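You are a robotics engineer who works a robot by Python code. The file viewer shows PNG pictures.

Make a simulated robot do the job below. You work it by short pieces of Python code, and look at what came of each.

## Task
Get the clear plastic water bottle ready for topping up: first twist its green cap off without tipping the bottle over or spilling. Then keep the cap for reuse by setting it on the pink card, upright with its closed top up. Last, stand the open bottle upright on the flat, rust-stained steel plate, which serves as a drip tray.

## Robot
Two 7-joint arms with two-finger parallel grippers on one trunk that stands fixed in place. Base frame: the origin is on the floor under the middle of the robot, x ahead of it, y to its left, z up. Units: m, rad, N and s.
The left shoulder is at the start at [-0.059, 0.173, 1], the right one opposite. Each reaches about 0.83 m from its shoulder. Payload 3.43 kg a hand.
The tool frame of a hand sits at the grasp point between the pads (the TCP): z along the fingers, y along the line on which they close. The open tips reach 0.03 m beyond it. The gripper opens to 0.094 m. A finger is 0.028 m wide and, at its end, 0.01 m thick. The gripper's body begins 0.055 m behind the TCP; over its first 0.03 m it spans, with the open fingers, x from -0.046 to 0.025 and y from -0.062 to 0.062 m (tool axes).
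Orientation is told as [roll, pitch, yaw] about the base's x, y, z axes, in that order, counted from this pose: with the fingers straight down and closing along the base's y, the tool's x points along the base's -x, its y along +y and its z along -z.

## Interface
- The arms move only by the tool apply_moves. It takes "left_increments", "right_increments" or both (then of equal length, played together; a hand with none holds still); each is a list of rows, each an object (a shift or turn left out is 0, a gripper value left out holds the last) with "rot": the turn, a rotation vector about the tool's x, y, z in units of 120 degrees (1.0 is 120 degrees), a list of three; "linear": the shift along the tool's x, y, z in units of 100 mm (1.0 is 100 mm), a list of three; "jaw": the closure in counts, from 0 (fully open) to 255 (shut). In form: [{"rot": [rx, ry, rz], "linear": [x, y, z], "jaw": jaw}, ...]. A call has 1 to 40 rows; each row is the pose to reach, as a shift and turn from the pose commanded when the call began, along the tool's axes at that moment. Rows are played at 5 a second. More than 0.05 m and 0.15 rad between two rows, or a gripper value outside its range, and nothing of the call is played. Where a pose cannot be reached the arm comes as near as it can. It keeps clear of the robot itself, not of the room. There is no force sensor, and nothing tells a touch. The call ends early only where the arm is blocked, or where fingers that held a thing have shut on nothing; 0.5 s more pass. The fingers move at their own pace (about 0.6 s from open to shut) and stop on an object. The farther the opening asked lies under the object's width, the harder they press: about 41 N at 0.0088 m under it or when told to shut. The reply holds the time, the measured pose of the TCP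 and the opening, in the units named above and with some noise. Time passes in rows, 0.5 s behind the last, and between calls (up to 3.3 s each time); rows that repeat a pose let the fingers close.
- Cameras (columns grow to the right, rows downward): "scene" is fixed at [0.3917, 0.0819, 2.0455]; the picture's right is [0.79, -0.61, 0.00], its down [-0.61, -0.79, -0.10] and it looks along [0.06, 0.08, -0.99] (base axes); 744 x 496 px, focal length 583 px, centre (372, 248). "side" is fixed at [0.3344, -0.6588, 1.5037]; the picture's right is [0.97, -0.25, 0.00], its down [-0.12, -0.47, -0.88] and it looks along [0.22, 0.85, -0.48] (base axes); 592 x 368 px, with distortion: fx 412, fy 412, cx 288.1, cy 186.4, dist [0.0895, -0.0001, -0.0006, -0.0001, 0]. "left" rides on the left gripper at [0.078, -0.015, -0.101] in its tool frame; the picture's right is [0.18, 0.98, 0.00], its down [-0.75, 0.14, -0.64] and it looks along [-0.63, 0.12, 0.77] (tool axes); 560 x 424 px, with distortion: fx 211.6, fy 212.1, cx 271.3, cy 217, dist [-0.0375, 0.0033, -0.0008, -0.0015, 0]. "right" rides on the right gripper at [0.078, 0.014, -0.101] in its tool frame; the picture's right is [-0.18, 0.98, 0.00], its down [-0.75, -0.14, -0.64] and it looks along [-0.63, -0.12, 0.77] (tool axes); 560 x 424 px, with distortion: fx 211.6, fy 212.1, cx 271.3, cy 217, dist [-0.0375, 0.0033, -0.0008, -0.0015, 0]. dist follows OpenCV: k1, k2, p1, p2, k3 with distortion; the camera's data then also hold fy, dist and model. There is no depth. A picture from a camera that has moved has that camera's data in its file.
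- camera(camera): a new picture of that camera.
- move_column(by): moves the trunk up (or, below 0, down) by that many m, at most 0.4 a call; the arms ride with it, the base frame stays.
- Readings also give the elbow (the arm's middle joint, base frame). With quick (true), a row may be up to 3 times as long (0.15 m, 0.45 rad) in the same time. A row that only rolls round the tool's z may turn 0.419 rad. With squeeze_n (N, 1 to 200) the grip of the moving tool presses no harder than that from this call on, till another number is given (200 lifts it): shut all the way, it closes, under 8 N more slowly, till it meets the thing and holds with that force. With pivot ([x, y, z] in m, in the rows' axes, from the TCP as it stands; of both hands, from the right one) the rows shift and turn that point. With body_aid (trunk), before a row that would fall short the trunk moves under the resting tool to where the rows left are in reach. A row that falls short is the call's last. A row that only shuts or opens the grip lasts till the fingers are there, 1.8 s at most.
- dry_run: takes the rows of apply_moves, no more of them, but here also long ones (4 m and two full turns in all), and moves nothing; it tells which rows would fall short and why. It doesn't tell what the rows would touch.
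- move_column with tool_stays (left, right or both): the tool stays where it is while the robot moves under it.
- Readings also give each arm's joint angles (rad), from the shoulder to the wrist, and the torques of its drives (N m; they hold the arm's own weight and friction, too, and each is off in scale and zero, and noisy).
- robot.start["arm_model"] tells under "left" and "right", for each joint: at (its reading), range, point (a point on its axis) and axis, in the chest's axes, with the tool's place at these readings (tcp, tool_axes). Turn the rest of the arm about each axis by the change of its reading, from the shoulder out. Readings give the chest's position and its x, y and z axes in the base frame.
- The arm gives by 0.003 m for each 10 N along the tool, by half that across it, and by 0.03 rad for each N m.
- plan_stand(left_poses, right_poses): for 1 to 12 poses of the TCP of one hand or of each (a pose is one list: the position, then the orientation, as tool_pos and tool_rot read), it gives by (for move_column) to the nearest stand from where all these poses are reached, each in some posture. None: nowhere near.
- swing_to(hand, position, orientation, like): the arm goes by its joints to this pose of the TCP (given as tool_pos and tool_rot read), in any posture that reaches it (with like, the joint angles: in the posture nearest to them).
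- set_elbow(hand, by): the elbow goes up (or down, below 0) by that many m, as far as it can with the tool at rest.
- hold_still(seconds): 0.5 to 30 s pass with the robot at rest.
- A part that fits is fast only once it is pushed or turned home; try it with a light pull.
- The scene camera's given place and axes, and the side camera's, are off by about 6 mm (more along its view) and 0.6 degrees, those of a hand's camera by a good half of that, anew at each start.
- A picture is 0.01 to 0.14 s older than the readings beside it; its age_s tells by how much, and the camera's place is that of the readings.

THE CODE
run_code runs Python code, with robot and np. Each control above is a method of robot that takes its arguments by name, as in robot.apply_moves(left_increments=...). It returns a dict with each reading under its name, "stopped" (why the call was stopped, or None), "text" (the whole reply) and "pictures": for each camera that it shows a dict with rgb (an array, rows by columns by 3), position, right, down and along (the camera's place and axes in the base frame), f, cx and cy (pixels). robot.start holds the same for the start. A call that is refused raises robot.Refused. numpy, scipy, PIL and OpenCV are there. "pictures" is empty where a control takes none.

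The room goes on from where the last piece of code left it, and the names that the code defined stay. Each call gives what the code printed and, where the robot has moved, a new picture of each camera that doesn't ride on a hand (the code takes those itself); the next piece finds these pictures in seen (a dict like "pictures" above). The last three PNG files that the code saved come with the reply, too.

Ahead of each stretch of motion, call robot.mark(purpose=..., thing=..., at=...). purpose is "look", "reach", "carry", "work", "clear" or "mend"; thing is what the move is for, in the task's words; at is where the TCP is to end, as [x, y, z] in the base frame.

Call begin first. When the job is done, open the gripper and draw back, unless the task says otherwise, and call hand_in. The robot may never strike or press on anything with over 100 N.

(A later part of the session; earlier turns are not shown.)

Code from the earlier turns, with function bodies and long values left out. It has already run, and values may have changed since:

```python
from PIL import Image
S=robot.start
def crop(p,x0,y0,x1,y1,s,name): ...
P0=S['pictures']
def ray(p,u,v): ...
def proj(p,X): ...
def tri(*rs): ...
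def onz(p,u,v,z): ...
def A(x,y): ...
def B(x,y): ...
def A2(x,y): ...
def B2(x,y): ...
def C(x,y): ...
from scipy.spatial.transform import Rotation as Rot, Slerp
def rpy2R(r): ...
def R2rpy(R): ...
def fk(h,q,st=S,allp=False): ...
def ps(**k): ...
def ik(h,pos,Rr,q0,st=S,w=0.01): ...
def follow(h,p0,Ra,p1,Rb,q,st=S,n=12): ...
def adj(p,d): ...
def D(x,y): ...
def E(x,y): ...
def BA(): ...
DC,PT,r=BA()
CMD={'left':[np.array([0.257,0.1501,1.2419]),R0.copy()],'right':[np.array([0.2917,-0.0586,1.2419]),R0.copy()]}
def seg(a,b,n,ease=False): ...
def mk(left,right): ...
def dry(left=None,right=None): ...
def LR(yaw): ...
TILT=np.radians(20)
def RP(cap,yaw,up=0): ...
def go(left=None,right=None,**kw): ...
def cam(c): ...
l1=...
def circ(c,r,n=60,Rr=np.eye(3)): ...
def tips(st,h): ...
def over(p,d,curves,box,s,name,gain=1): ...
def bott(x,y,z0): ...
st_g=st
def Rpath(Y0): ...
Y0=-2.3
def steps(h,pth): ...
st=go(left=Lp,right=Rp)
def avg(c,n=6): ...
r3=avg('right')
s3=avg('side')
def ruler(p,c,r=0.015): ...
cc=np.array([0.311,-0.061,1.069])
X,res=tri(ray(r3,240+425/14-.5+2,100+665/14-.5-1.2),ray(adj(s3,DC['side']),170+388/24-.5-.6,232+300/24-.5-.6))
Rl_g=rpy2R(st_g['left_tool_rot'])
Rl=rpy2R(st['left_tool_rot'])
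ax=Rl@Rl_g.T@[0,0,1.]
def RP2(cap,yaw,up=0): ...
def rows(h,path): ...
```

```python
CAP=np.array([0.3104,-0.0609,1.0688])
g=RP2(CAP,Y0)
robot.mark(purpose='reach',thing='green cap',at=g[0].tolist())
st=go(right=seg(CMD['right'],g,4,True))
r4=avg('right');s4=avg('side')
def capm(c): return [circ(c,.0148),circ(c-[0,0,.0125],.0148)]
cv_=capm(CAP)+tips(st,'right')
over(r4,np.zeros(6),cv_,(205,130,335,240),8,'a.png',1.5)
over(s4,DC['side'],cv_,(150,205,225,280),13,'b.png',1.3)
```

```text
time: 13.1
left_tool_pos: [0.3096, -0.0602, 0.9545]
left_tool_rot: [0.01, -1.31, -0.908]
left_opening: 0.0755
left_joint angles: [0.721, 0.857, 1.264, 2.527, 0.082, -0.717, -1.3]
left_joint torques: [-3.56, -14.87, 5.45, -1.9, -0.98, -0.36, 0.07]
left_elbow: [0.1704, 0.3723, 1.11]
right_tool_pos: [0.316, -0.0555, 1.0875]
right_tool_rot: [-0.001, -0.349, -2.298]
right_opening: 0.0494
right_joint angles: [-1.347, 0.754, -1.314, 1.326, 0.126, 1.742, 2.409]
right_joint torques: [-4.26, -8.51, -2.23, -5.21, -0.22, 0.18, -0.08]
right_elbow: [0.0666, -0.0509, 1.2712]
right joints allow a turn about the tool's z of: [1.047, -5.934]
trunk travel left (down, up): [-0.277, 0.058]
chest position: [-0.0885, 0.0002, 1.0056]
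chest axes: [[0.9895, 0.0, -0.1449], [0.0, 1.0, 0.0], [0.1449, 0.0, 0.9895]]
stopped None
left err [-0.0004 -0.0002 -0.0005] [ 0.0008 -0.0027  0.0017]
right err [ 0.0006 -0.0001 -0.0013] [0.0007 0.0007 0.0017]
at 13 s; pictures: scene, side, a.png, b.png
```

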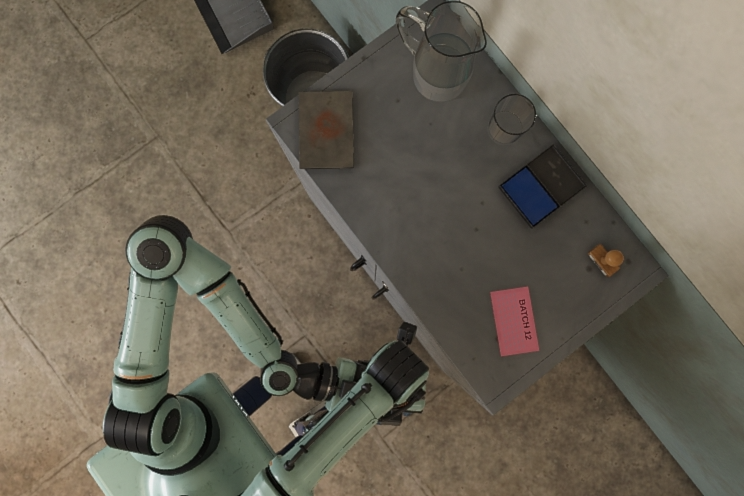

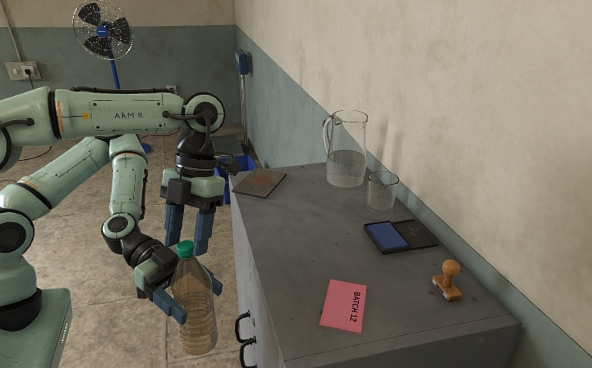

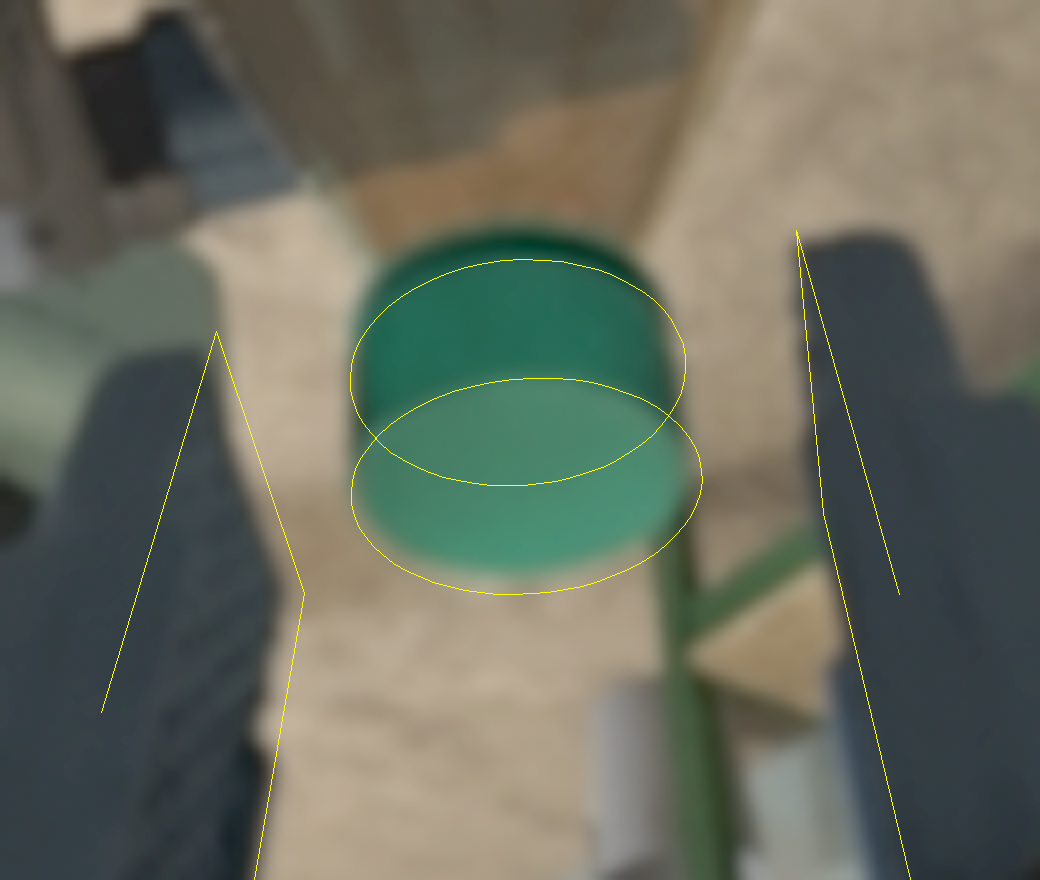

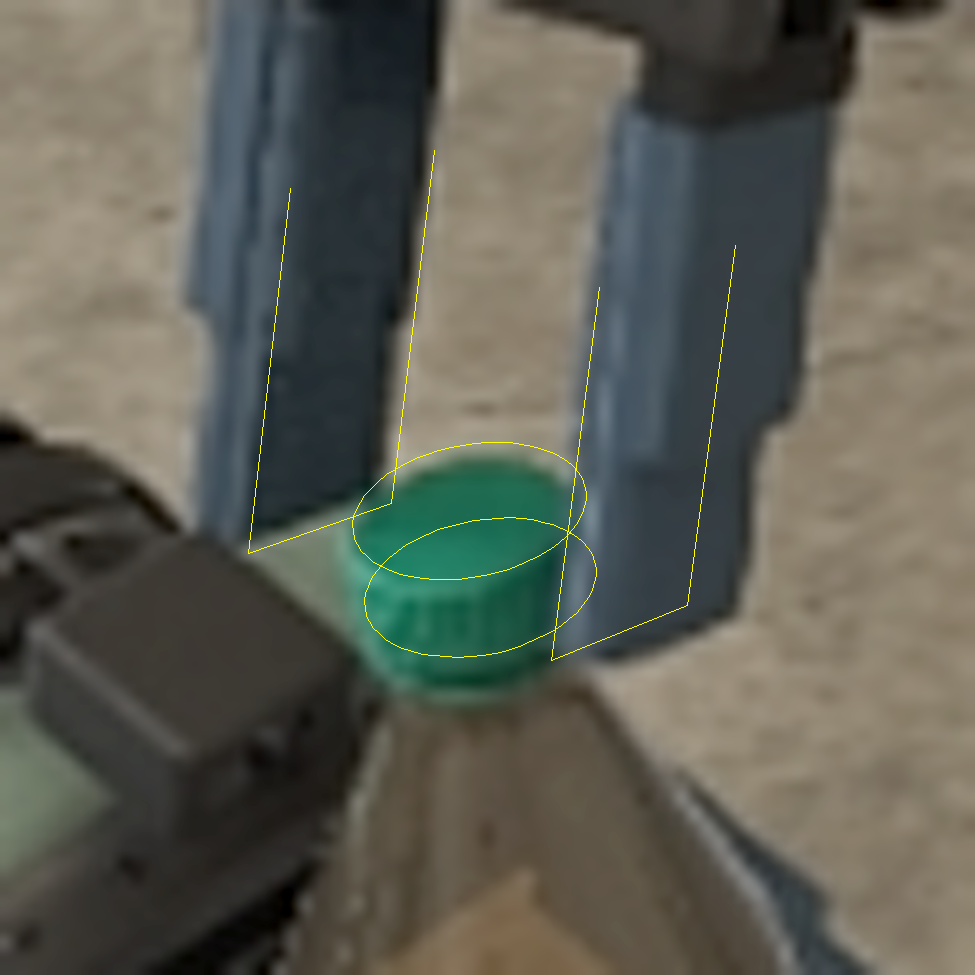

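```python
print(r4['position'],r4['age_s'])
rr=robot.camera(camera='right');print(rr['text'],rr['taken'])
r4=avg('right');s4=avg('side');print(r4['position'])
# camera offset in the tool frame, from the start
def camoff(h):
    p=P0[h];Rr=rpy2R(S[h+'_tool_rot']);M=np.stack([p['right'],p['down'],p['along']],1)
    return Rr.T@(p['position']-S[h+'_tool_pos']),Rr.T@M
def tool_from_cam(h,p):
    o,Mo=camoff(h);M=np.stack([p['right'],p['down'],p['along']],1);Rr=M@np.linalg.inv(Mo)
    return p['position']-Rr@o,Rr
pp,Rr=tool_from_cam('right',r4);print(pp,R2rpy(Rr),CMD['right'][0])
s_=dict(st);s_['right_tool_pos']=pp;s_['right_tool_rot']=R2rpy(Rr)
cv_=capm(CAP)+tips(s_,'right')
over(r4,np.zeros(6),cv_,(205,130,335,240),8,'a.png',1.5)
over(s4,DC['side'],cv_,(150,205,225,280),13,'b.png',1.3)
pl_,Rl=tool_from_cam('left',cam('left'));ax=Rl@Rl_g.T@[0,0,1.];print(ax,pl_+ax*(1.1345-1.0206))
```

```text
[0.3972 0.014  1.1558] 0.026
taken 
[0.3972 0.014  1.1558]
[ 0.3157 -0.0576  1.0885] [ 0.0007 -0.3471 -2.2993] [ 0.3154 -0.0554  1.0888]
[-0.0037 -0.0011  1.0001] [ 0.3103 -0.0588  1.0683]
at 13 s; pictures: a.png, b.png
```

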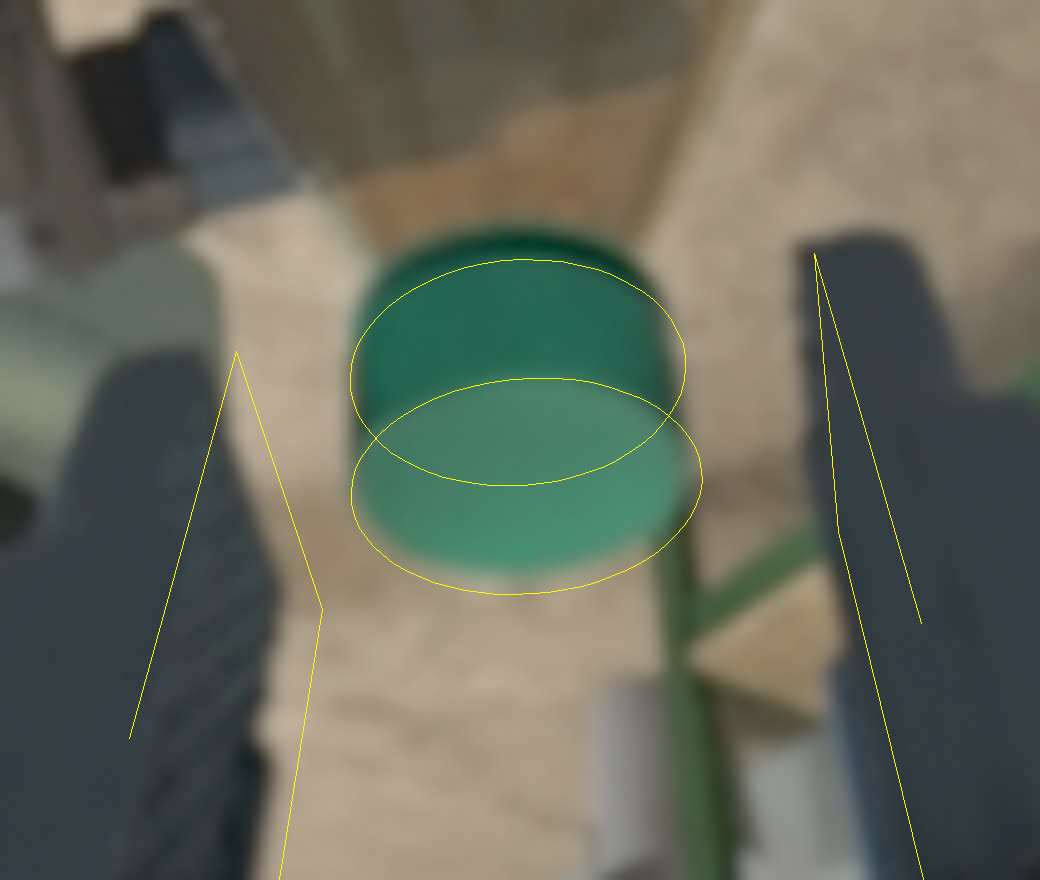

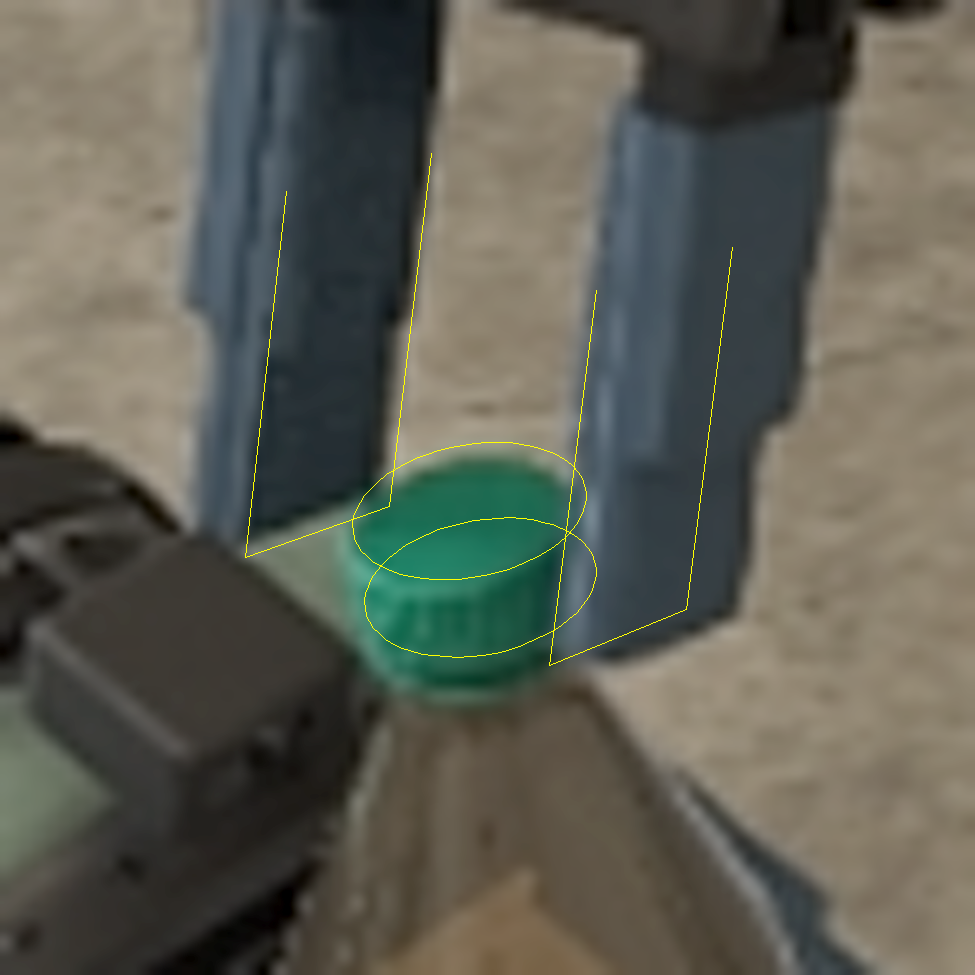

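```python
X,res=tri(ray(r4,205+(520+13)/8-.5,130+(474-5)/8-.5),ray(adj(s4,DC['side']),150+(457-5)/13-.5,205+(521+8)/13-.5));print(X,res,X-CAP)
Rr=rpy2R(st['right_tool_rot']);print(Rr.T@(X-st['right_tool_pos']), 'wanted',g[1].T@(CAP-g[0]))
crop(s4,140,200,240,290,11,'b.png');crop(s3,140,180,240,270,11,'c.png')
```

```text
[ 0.3089 -0.0617  1.0658] [0.0013, 0.0013] [-0.0015 -0.0008 -0.003 ]
[-0.0014 -0.0012  0.0236] wanted [-0.0001 -0.      0.0214]
at 13 s; pictures: b.png, c.png
```

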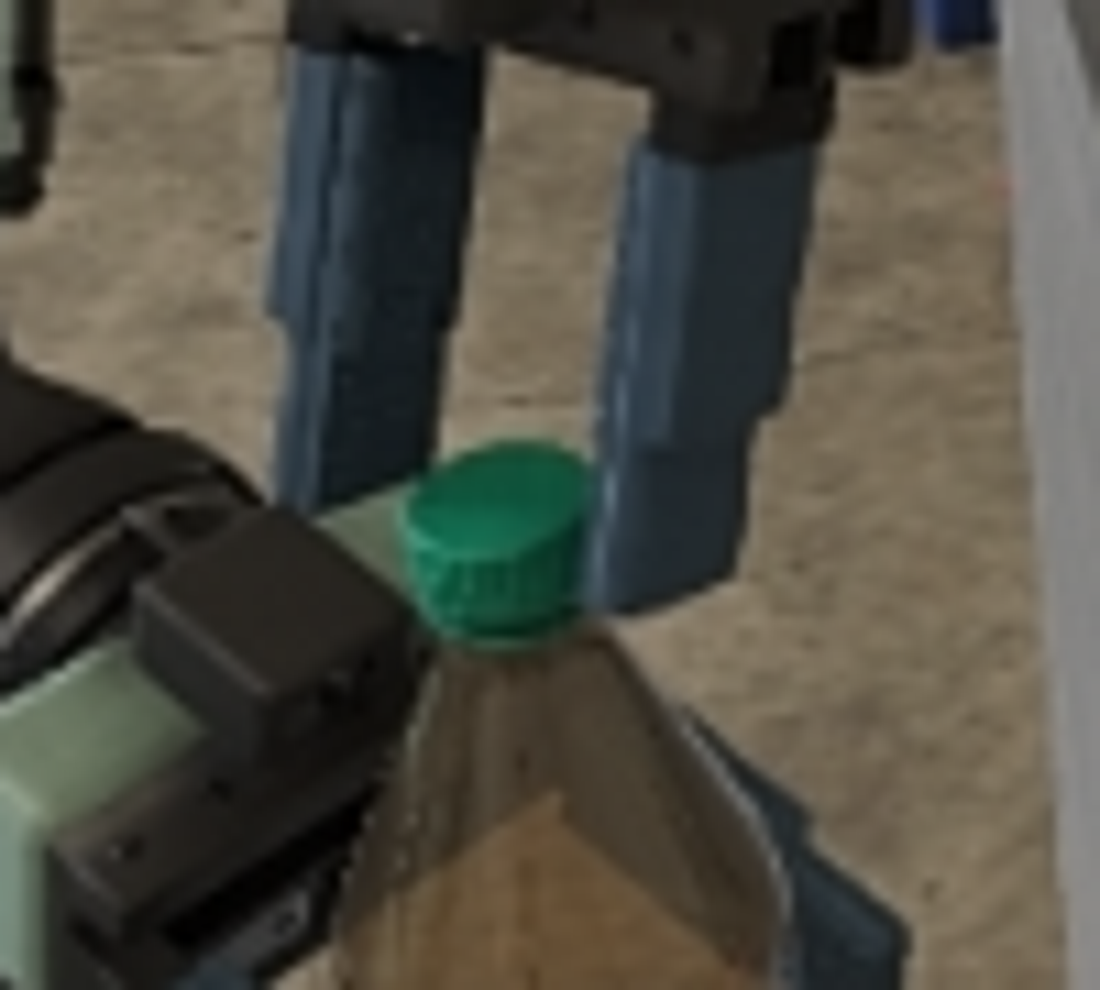

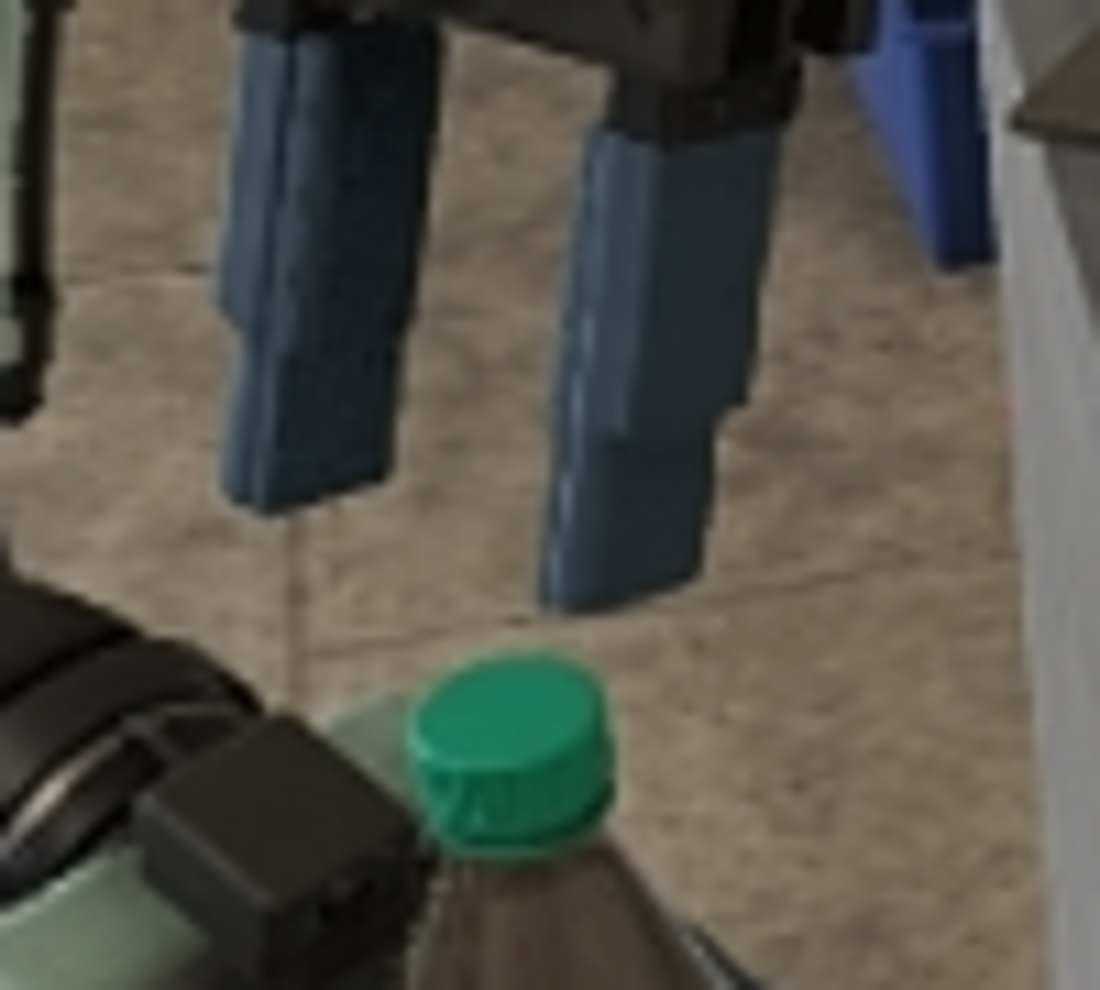

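```python
CAP=CAP+g[1]@np.array([-0.001,-0.0002,0.002]);print(CAP)
g=RP2(CAP,Y0)
robot.mark(purpose='reach',thing='green cap',at=g[0].tolist())
st=go(right=[(g[0],g[1],140),(g[0],g[1],255)])
st_c=st
r5=avg('right');s5=avg('side');l5=avg('left')
cv_=capm(CAP)+tips(st,'right')
over(r5,np.zeros(6),cv_,(205,130,335,240),8,'a.png',1.5)
crop(s5,140,200,240,290,11,'b.png')
```

```text
[ 0.3092 -0.062   1.0673]
time: 14.3
left_tool_pos: [0.3092, -0.06, 0.9549]
left_tool_rot: [0.019, -1.308, -0.917]
left_opening: 0.0755
left_joint angles: [0.721, 0.853, 1.265, 2.529, 0.082, -0.717, -1.3]
left_joint torques: [-3.59, -13.56, 5.2, -2.33, -0.94, -0.66, 0.18]
left_elbow: [0.1708, 0.3751, 1.111]
right_tool_pos: [0.3125, -0.0554, 1.0866]
right_tool_rot: [0.001, -0.349, -2.297]
right_opening: 0.0282
right_joint angles: [-1.358, 0.749, -1.319, 1.335, 0.124, 1.735, 2.41]
right_joint torques: [-3.76, -8.01, -2.29, -5.26, -0.4, 0.57, -0.1]
right_elbow: [0.0654, -0.053, 1.2758]
right joints allow a turn about the tool's z of: [1.047, -5.934]
trunk travel left (down, up): [-0.277, 0.058]
chest position: [-0.0885, 0.0002, 1.0056]
chest axes: [[0.9894, 0.0, -0.1449], [0.0, 1.0, 0.0], [0.1449, 0.0, 0.9894]]
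stopped None
left err [-0.0008  0.     -0.0001] [ 0.0038 -0.0033  0.0014]
right err [-0.0016  0.001  -0.0007] [-0.0006 -0.0007  0.0033]
at 14 s; pictures: scene, side, a.png, b.png
```

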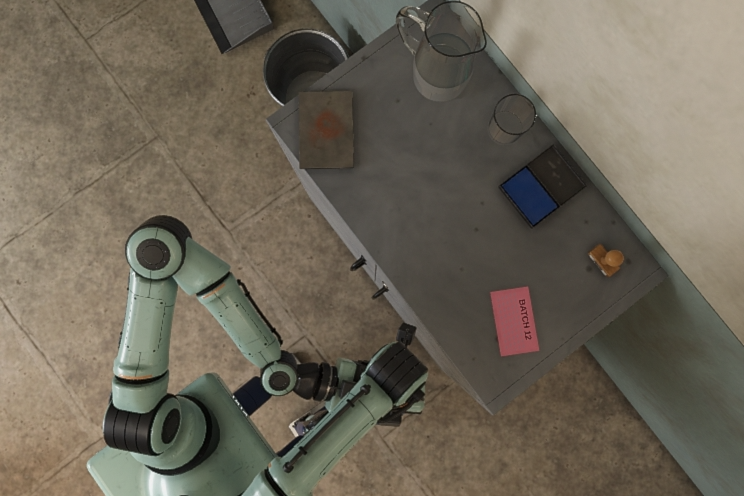

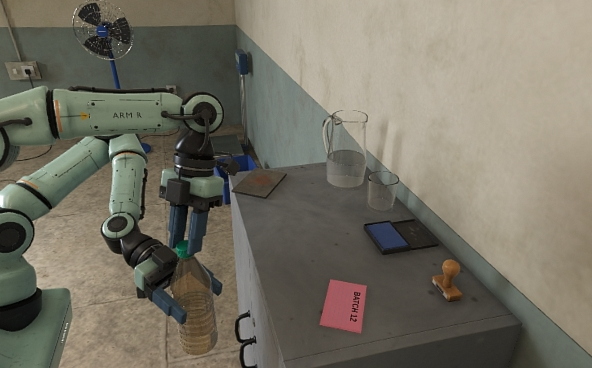

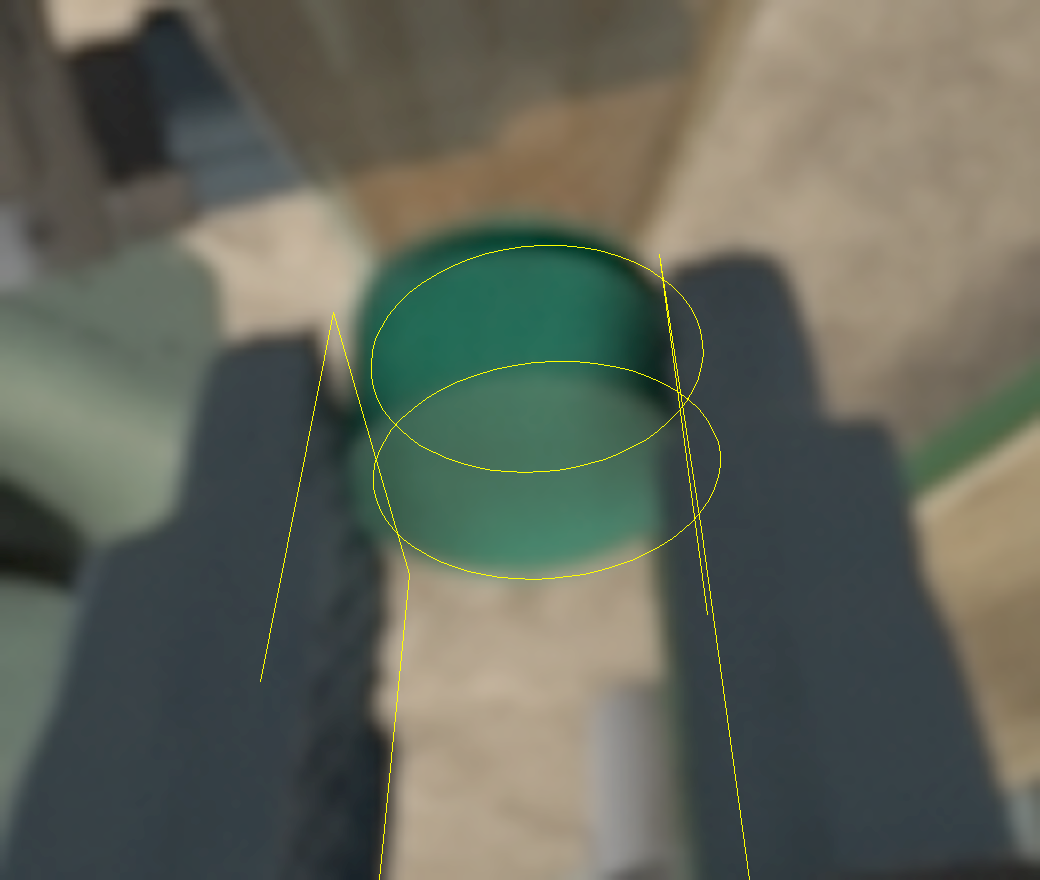

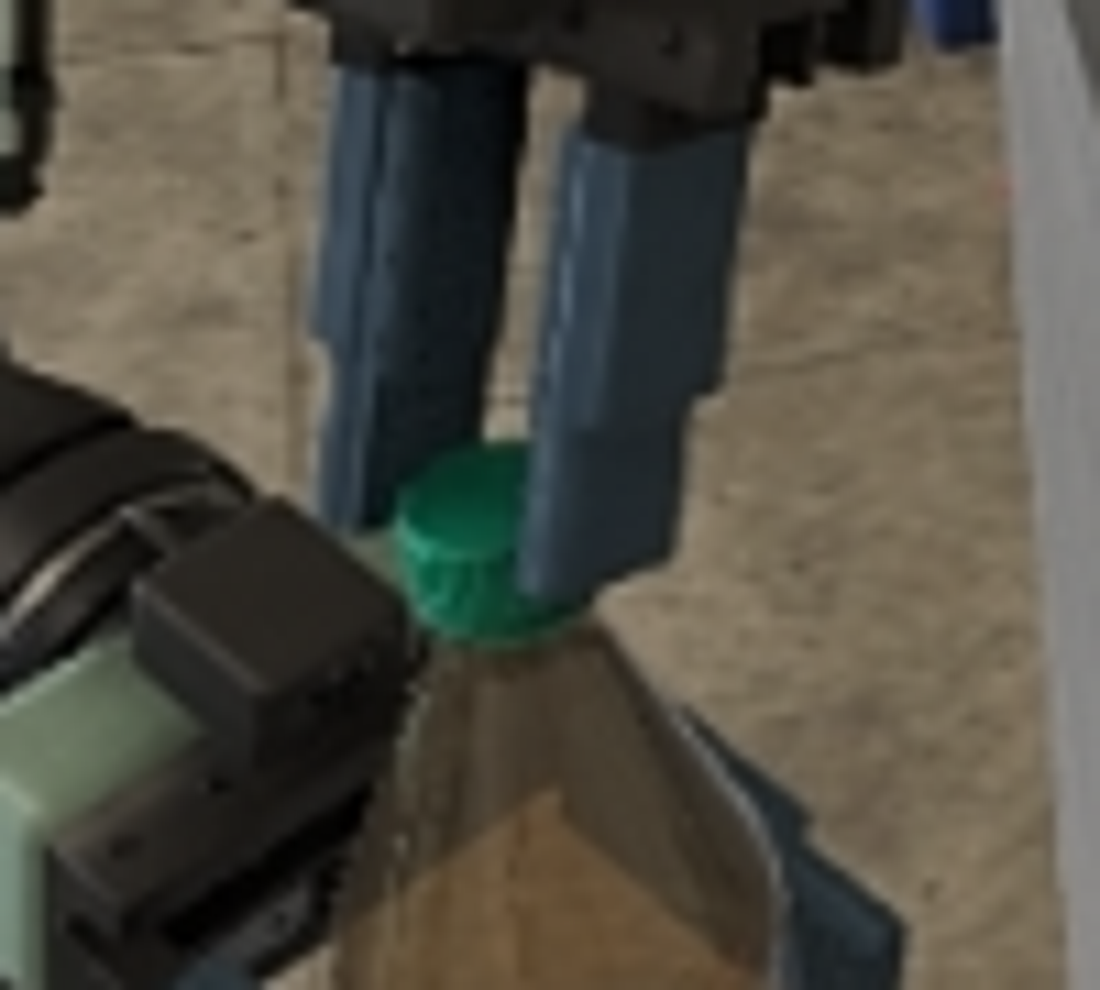

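```python
CAP=CAP+np.array([-0.001,0.0007,0])
PITCH=0.003
def tw(ys): return [RP2(CAP,y,PITCH*(y-Y0)/2/np.pi) for y in ys]
ys=Y0+np.cumsum([0.04,0.08,0.11]+[0.14]*19+[0.08])
path=tw(ys);print(ys[-1],dry(right=path))
robot.mark(purpose='work',thing='green cap',at=path[-1][0].tolist())
st=go(right=path);YC=ys[-1]
r6=avg('right');s6=avg('side');l6=avg('left')
cv_=capm(CAP+[0,0,.0015])+tips(st,'right')
over(r6,np.zeros(6),cv_,(205,130,335,240),8,'a.png',1.5)
crop(s6,140,200,240,290,11,'b.png')
Image.fromarray(np.hstack([l5['rgb'][:300,130:430],l6['rgb'][:300,130:430]])).resize((1200,600)).save('c.png')
```

```text
0.6700000000000017 every row is in reach
time: 19.4
left_tool_pos: [0.3098, -0.0597, 0.9543]
left_tool_rot: [0.003, -1.308, -0.901]
left_opening: 0.0755
left_joint angles: [0.723, 0.852, 1.267, 2.525, 0.086, -0.714, -1.299]
left_joint torques: [-3.99, -13.96, 6.36, -2.22, -1.47, -0.74, 0.07]
left_elbow: [0.1718, 0.3737, 1.1115]
right_tool_pos: [0.3031, -0.0661, 1.0888]
right_tool_rot: [-0.005, -0.357, 0.676]
right_opening: 0.0282
right_joint angles: [-1.871, -0.187, -1.145, 1.897, -0.586, 1.121, 0.154]
right_joint torques: [-1.61, 3.84, 3.28, -4.18, 0.22, 0.0, -0.14]
right_elbow: [0.0251, -0.3139, 1.2772]
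right joints allow a turn about the tool's z of: [2.967, -3.316]
trunk travel left (down, up): [-0.277, 0.058]
chest position: [-0.0884, -0.0009, 1.0042]
chest axes: [[0.9894, 0.0, -0.1455], [0.0, 1.0, 0.0], [0.1455, 0.0, 0.9894]]
stopped None
left err [-0.0002  0.0003 -0.0007] [0.0013 0.     0.0019]
right err [ 0.0008 -0.0002  0.0001] [ 0.0013 -0.0091  0.0043]
at 19 s; pictures: scene, side, a.png, b.png, c.png
```

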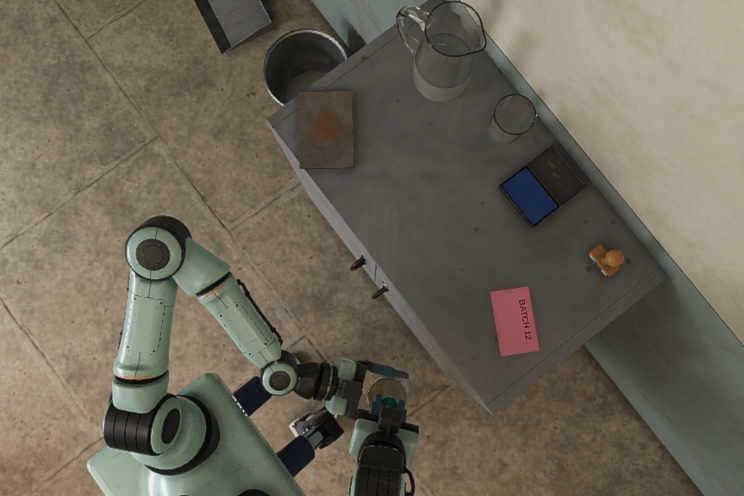

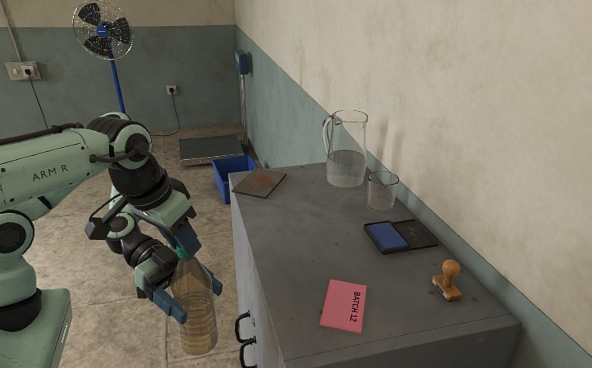

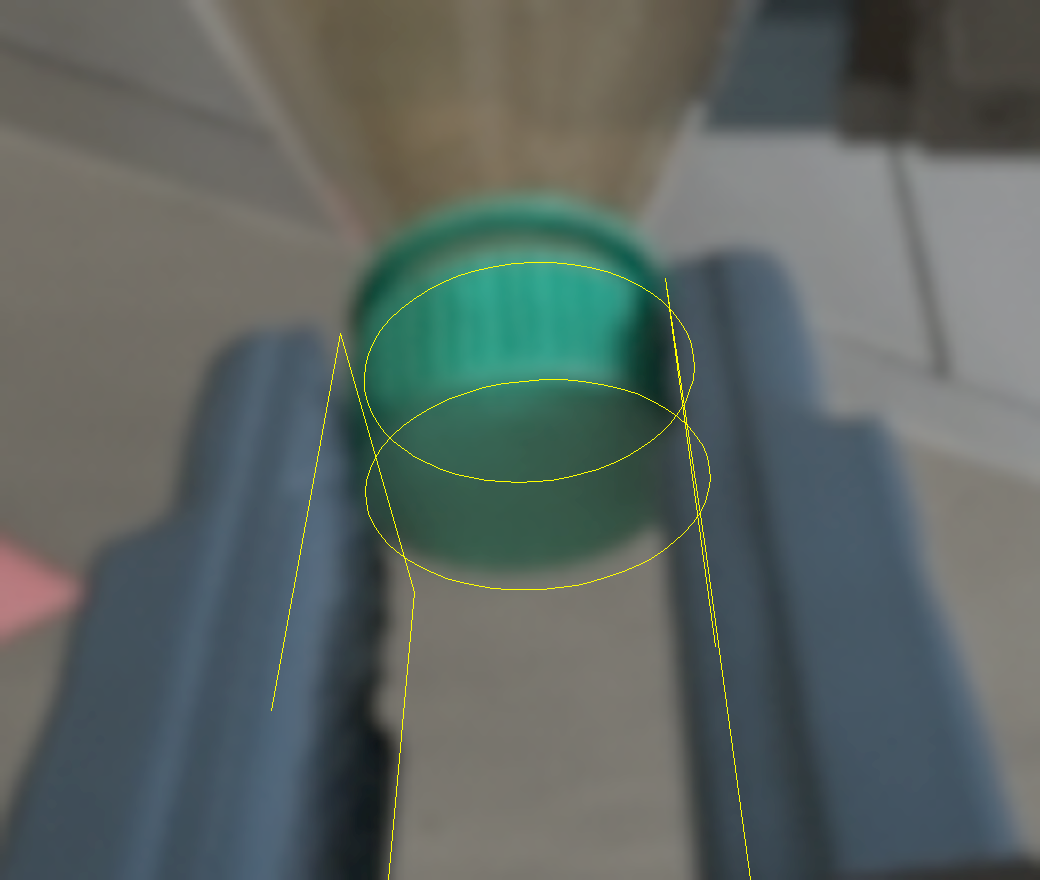

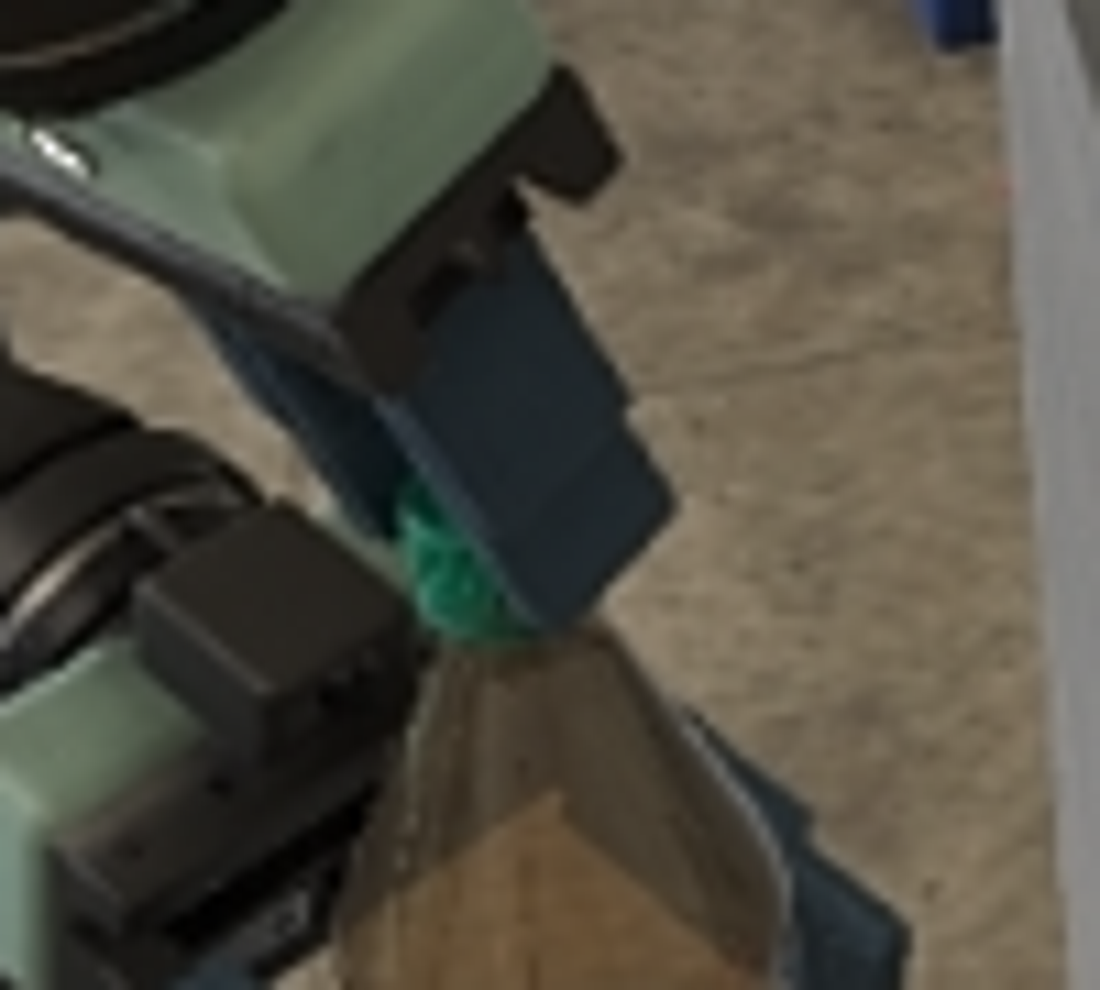

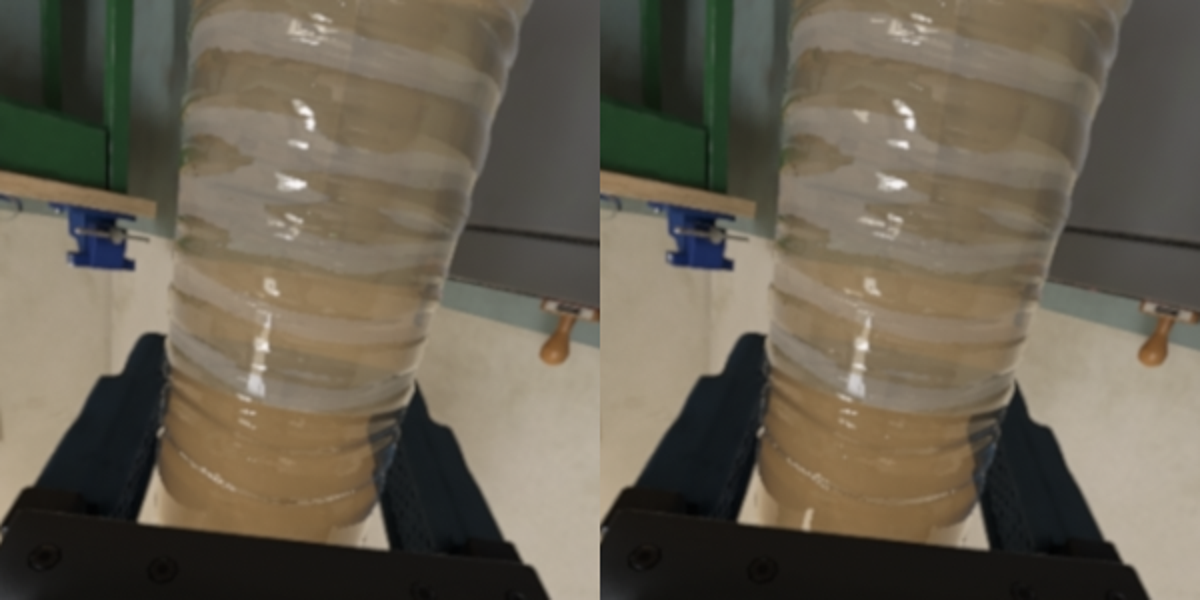

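```python
PITCH=0.0052
ys=YC+np.cumsum([0.08]+[0.14]*19+[0.1,0.05])
path=tw(ys);print(ys[-1],dry(right=path+[(path[-1][0]+[0,0,.025],path[-1][1])]))
robot.mark(purpose='work',thing='green cap',at=path[-1][0].tolist())
st=go(right=path);YC=ys[-1]
r7=avg('right');s7=avg('side');l7=avg('left')
over(r7,np.zeros(6),[],(205,130,335,240),8,'a.png',1.5)
crop(s7,140,200,240,290,11,'b.png')
Image.fromarray(np.hstack([l5['rgb'][:300,130:430],l7['rgb'][:300,130:430]])).resize((1200,600)).save('c.png')
```

```text
3.560000000000003 every row is in reach
time: 24.4
left_tool_pos: [0.3097, -0.0603, 0.9547]
left_tool_rot: [0.023, -1.308, -0.92]
left_opening: 0.0756
left_joint angles: [0.721, 0.85, 1.265, 2.527, 0.086, -0.716, -1.3]
left_joint torques: [-3.49, -14.72, 5.19, -2.63, -0.89, -0.78, 0.2]
left_elbow: [0.1677, 0.3747, 1.1136]
right_tool_pos: [0.3163, -0.0597, 1.0902]
right_tool_rot: [-0.001, -0.35, -2.72]
right_opening: 0.0282
right_joint angles: [-0.654, 0.433, -0.127, 1.274, -0.278, 1.841, -3.012]
right_joint torques: [-3.43, -11.03, 1.99, -4.74, -0.25, 0.85, -0.06]
right_elbow: [0.1158, -0.1728, 1.2718]
right joints allow a turn about the tool's z of: [6.283, 0.0]
trunk travel left (down, up): [-0.277, 0.058]
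chest position: [-0.088, -0.0011, 1.0047]
chest axes: [[0.9894, 0.0, -0.1454], [0.0, 1.0, 0.0002], [0.1454, -0.0002, 0.9894]]
stopped None
left err [-0.0003 -0.0003 -0.0003] [ 0.0044 -0.0041  0.0022]
right err [ 0.0013 -0.0014 -0.0019] [0.0005 0.0012 0.0028]
at 24 s; pictures: scene, side, a.png, b.png, c.png
```

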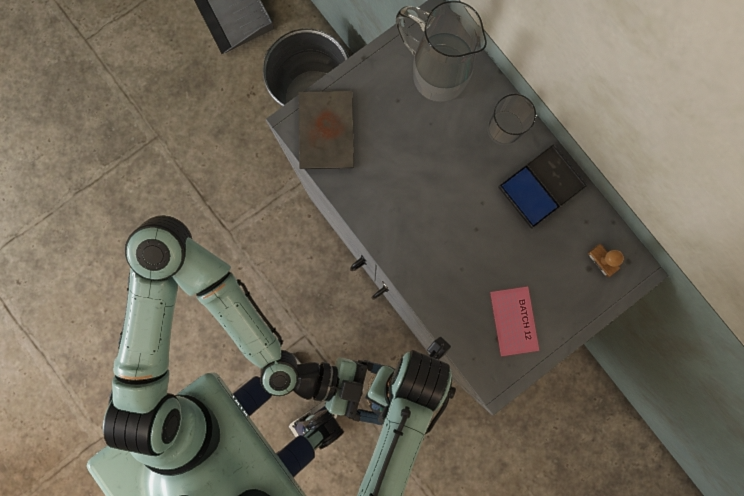

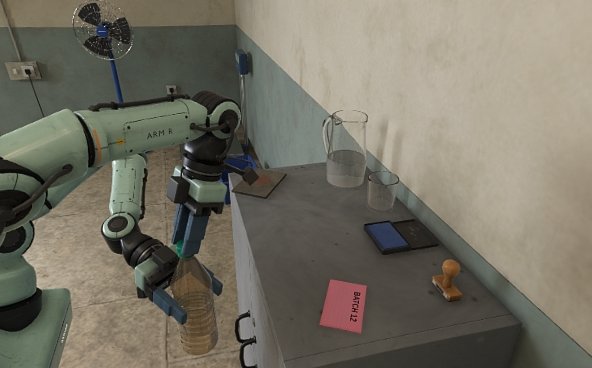

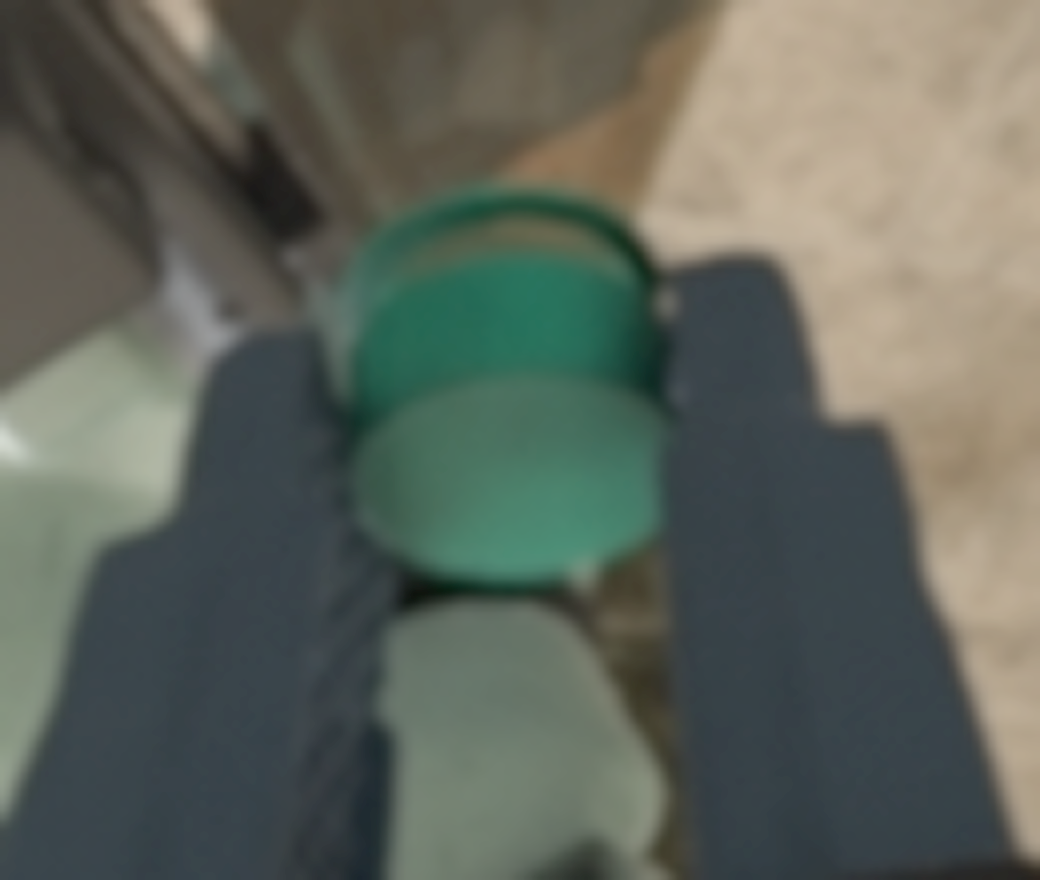

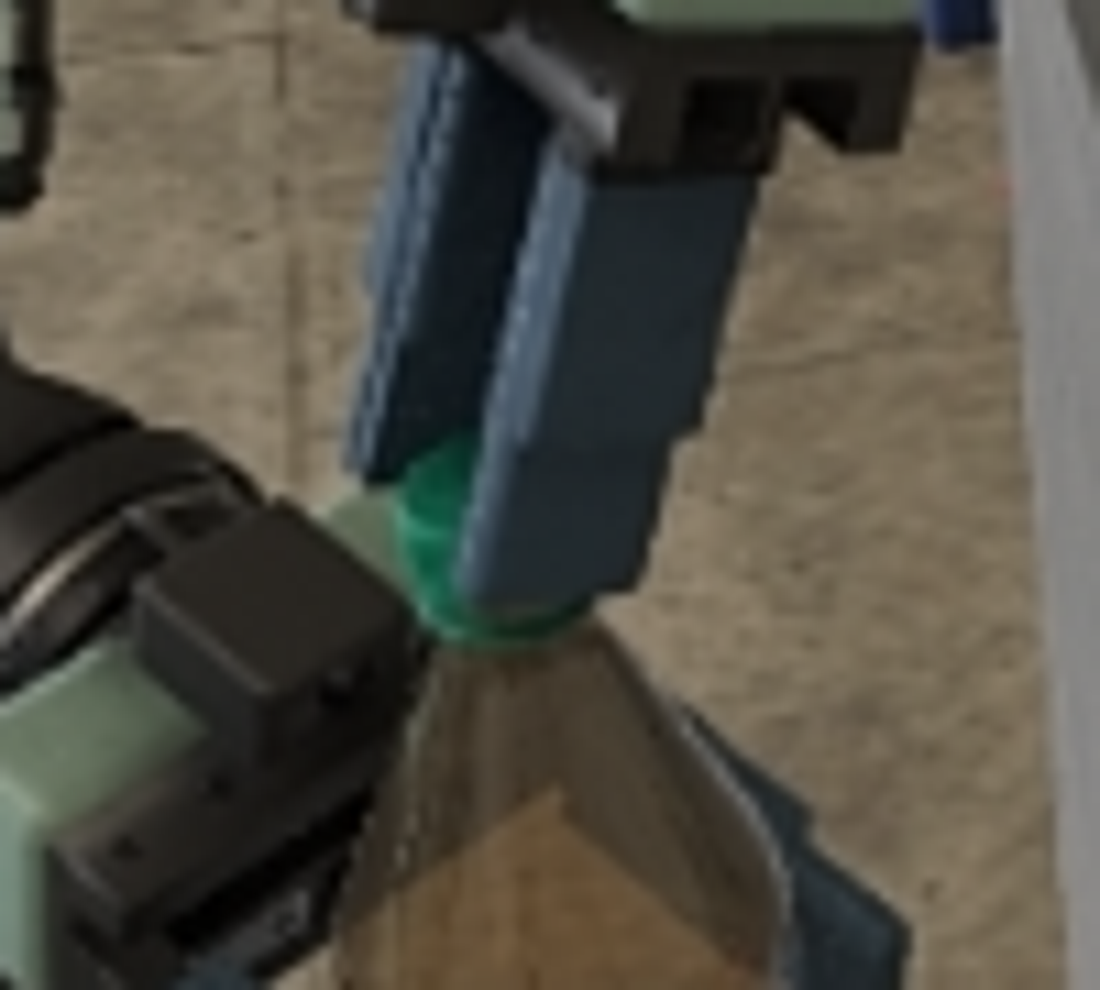

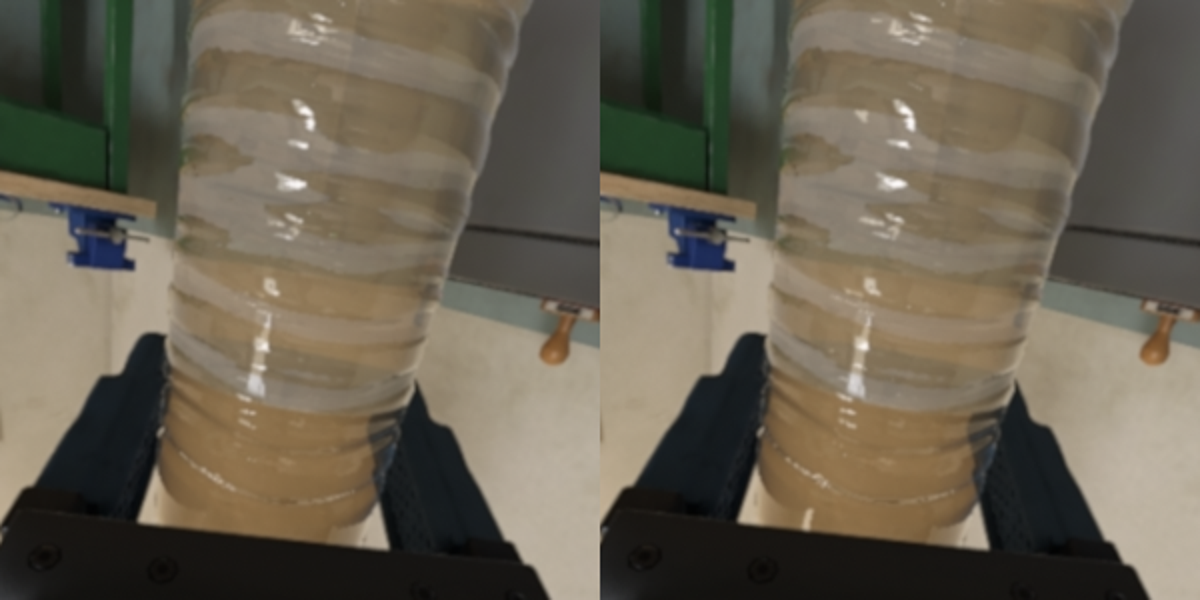

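```python
p,Rr=CMD['right']
path=[(p+[0,0,0.002],Rr),(p+[0,0,0.004],Rr)]
robot.mark(purpose='work',thing='green cap',at=path[-1][0].tolist())
st=go(right=path)
r8=avg('right');s8=avg('side')
over(r8,np.zeros(6),[],(205,130,335,240),8,'a.png',1.5)
crop(s8,140,200,240,290,11,'b.png')
```

```text
time: 25.2
left_tool_pos: [0.3091, -0.059, 0.9541]
left_tool_rot: [0.005, -1.31, -0.901]
left_opening: 0.0755
left_joint angles: [0.724, 0.853, 1.267, 2.527, 0.082, -0.714, -1.299]
left_joint torques: [-3.26, -13.37, 5.21, -2.0, -0.98, -0.6, 0.13]
left_elbow: [0.1716, 0.3736, 1.1099]
right_tool_pos: [0.3162, -0.0585, 1.0951]
right_tool_rot: [0.001, -0.351, -2.723]
right_opening: 0.0282
right_joint angles: [-0.66, 0.435, -0.127, 1.262, -0.278, 1.854, -3.009]
right_joint torques: [-4.9, -10.5, 1.97, -5.54, 0.12, 0.65, 0.0]
right_elbow: [0.118, -0.1737, 1.271]
right joints allow a turn about the tool's z of: [6.283, 0.0]
trunk travel left (down, up): [-0.277, 0.058]
chest position: [-0.0882, -0.0009, 1.0047]
chest axes: [[0.9894, 0.0, -0.1453], [0.0, 1.0, 0.0], [0.1453, 0.0, 0.9894]]
stopped None
left err [-0.0009  0.001  -0.0009] [ 0.     -0.0016  0.0038]
right err [ 0.0012 -0.0002 -0.001 ] [-0.0016  0.0014  0.0005]
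at 25 s; pictures: scene, side, a.png, b.png
```

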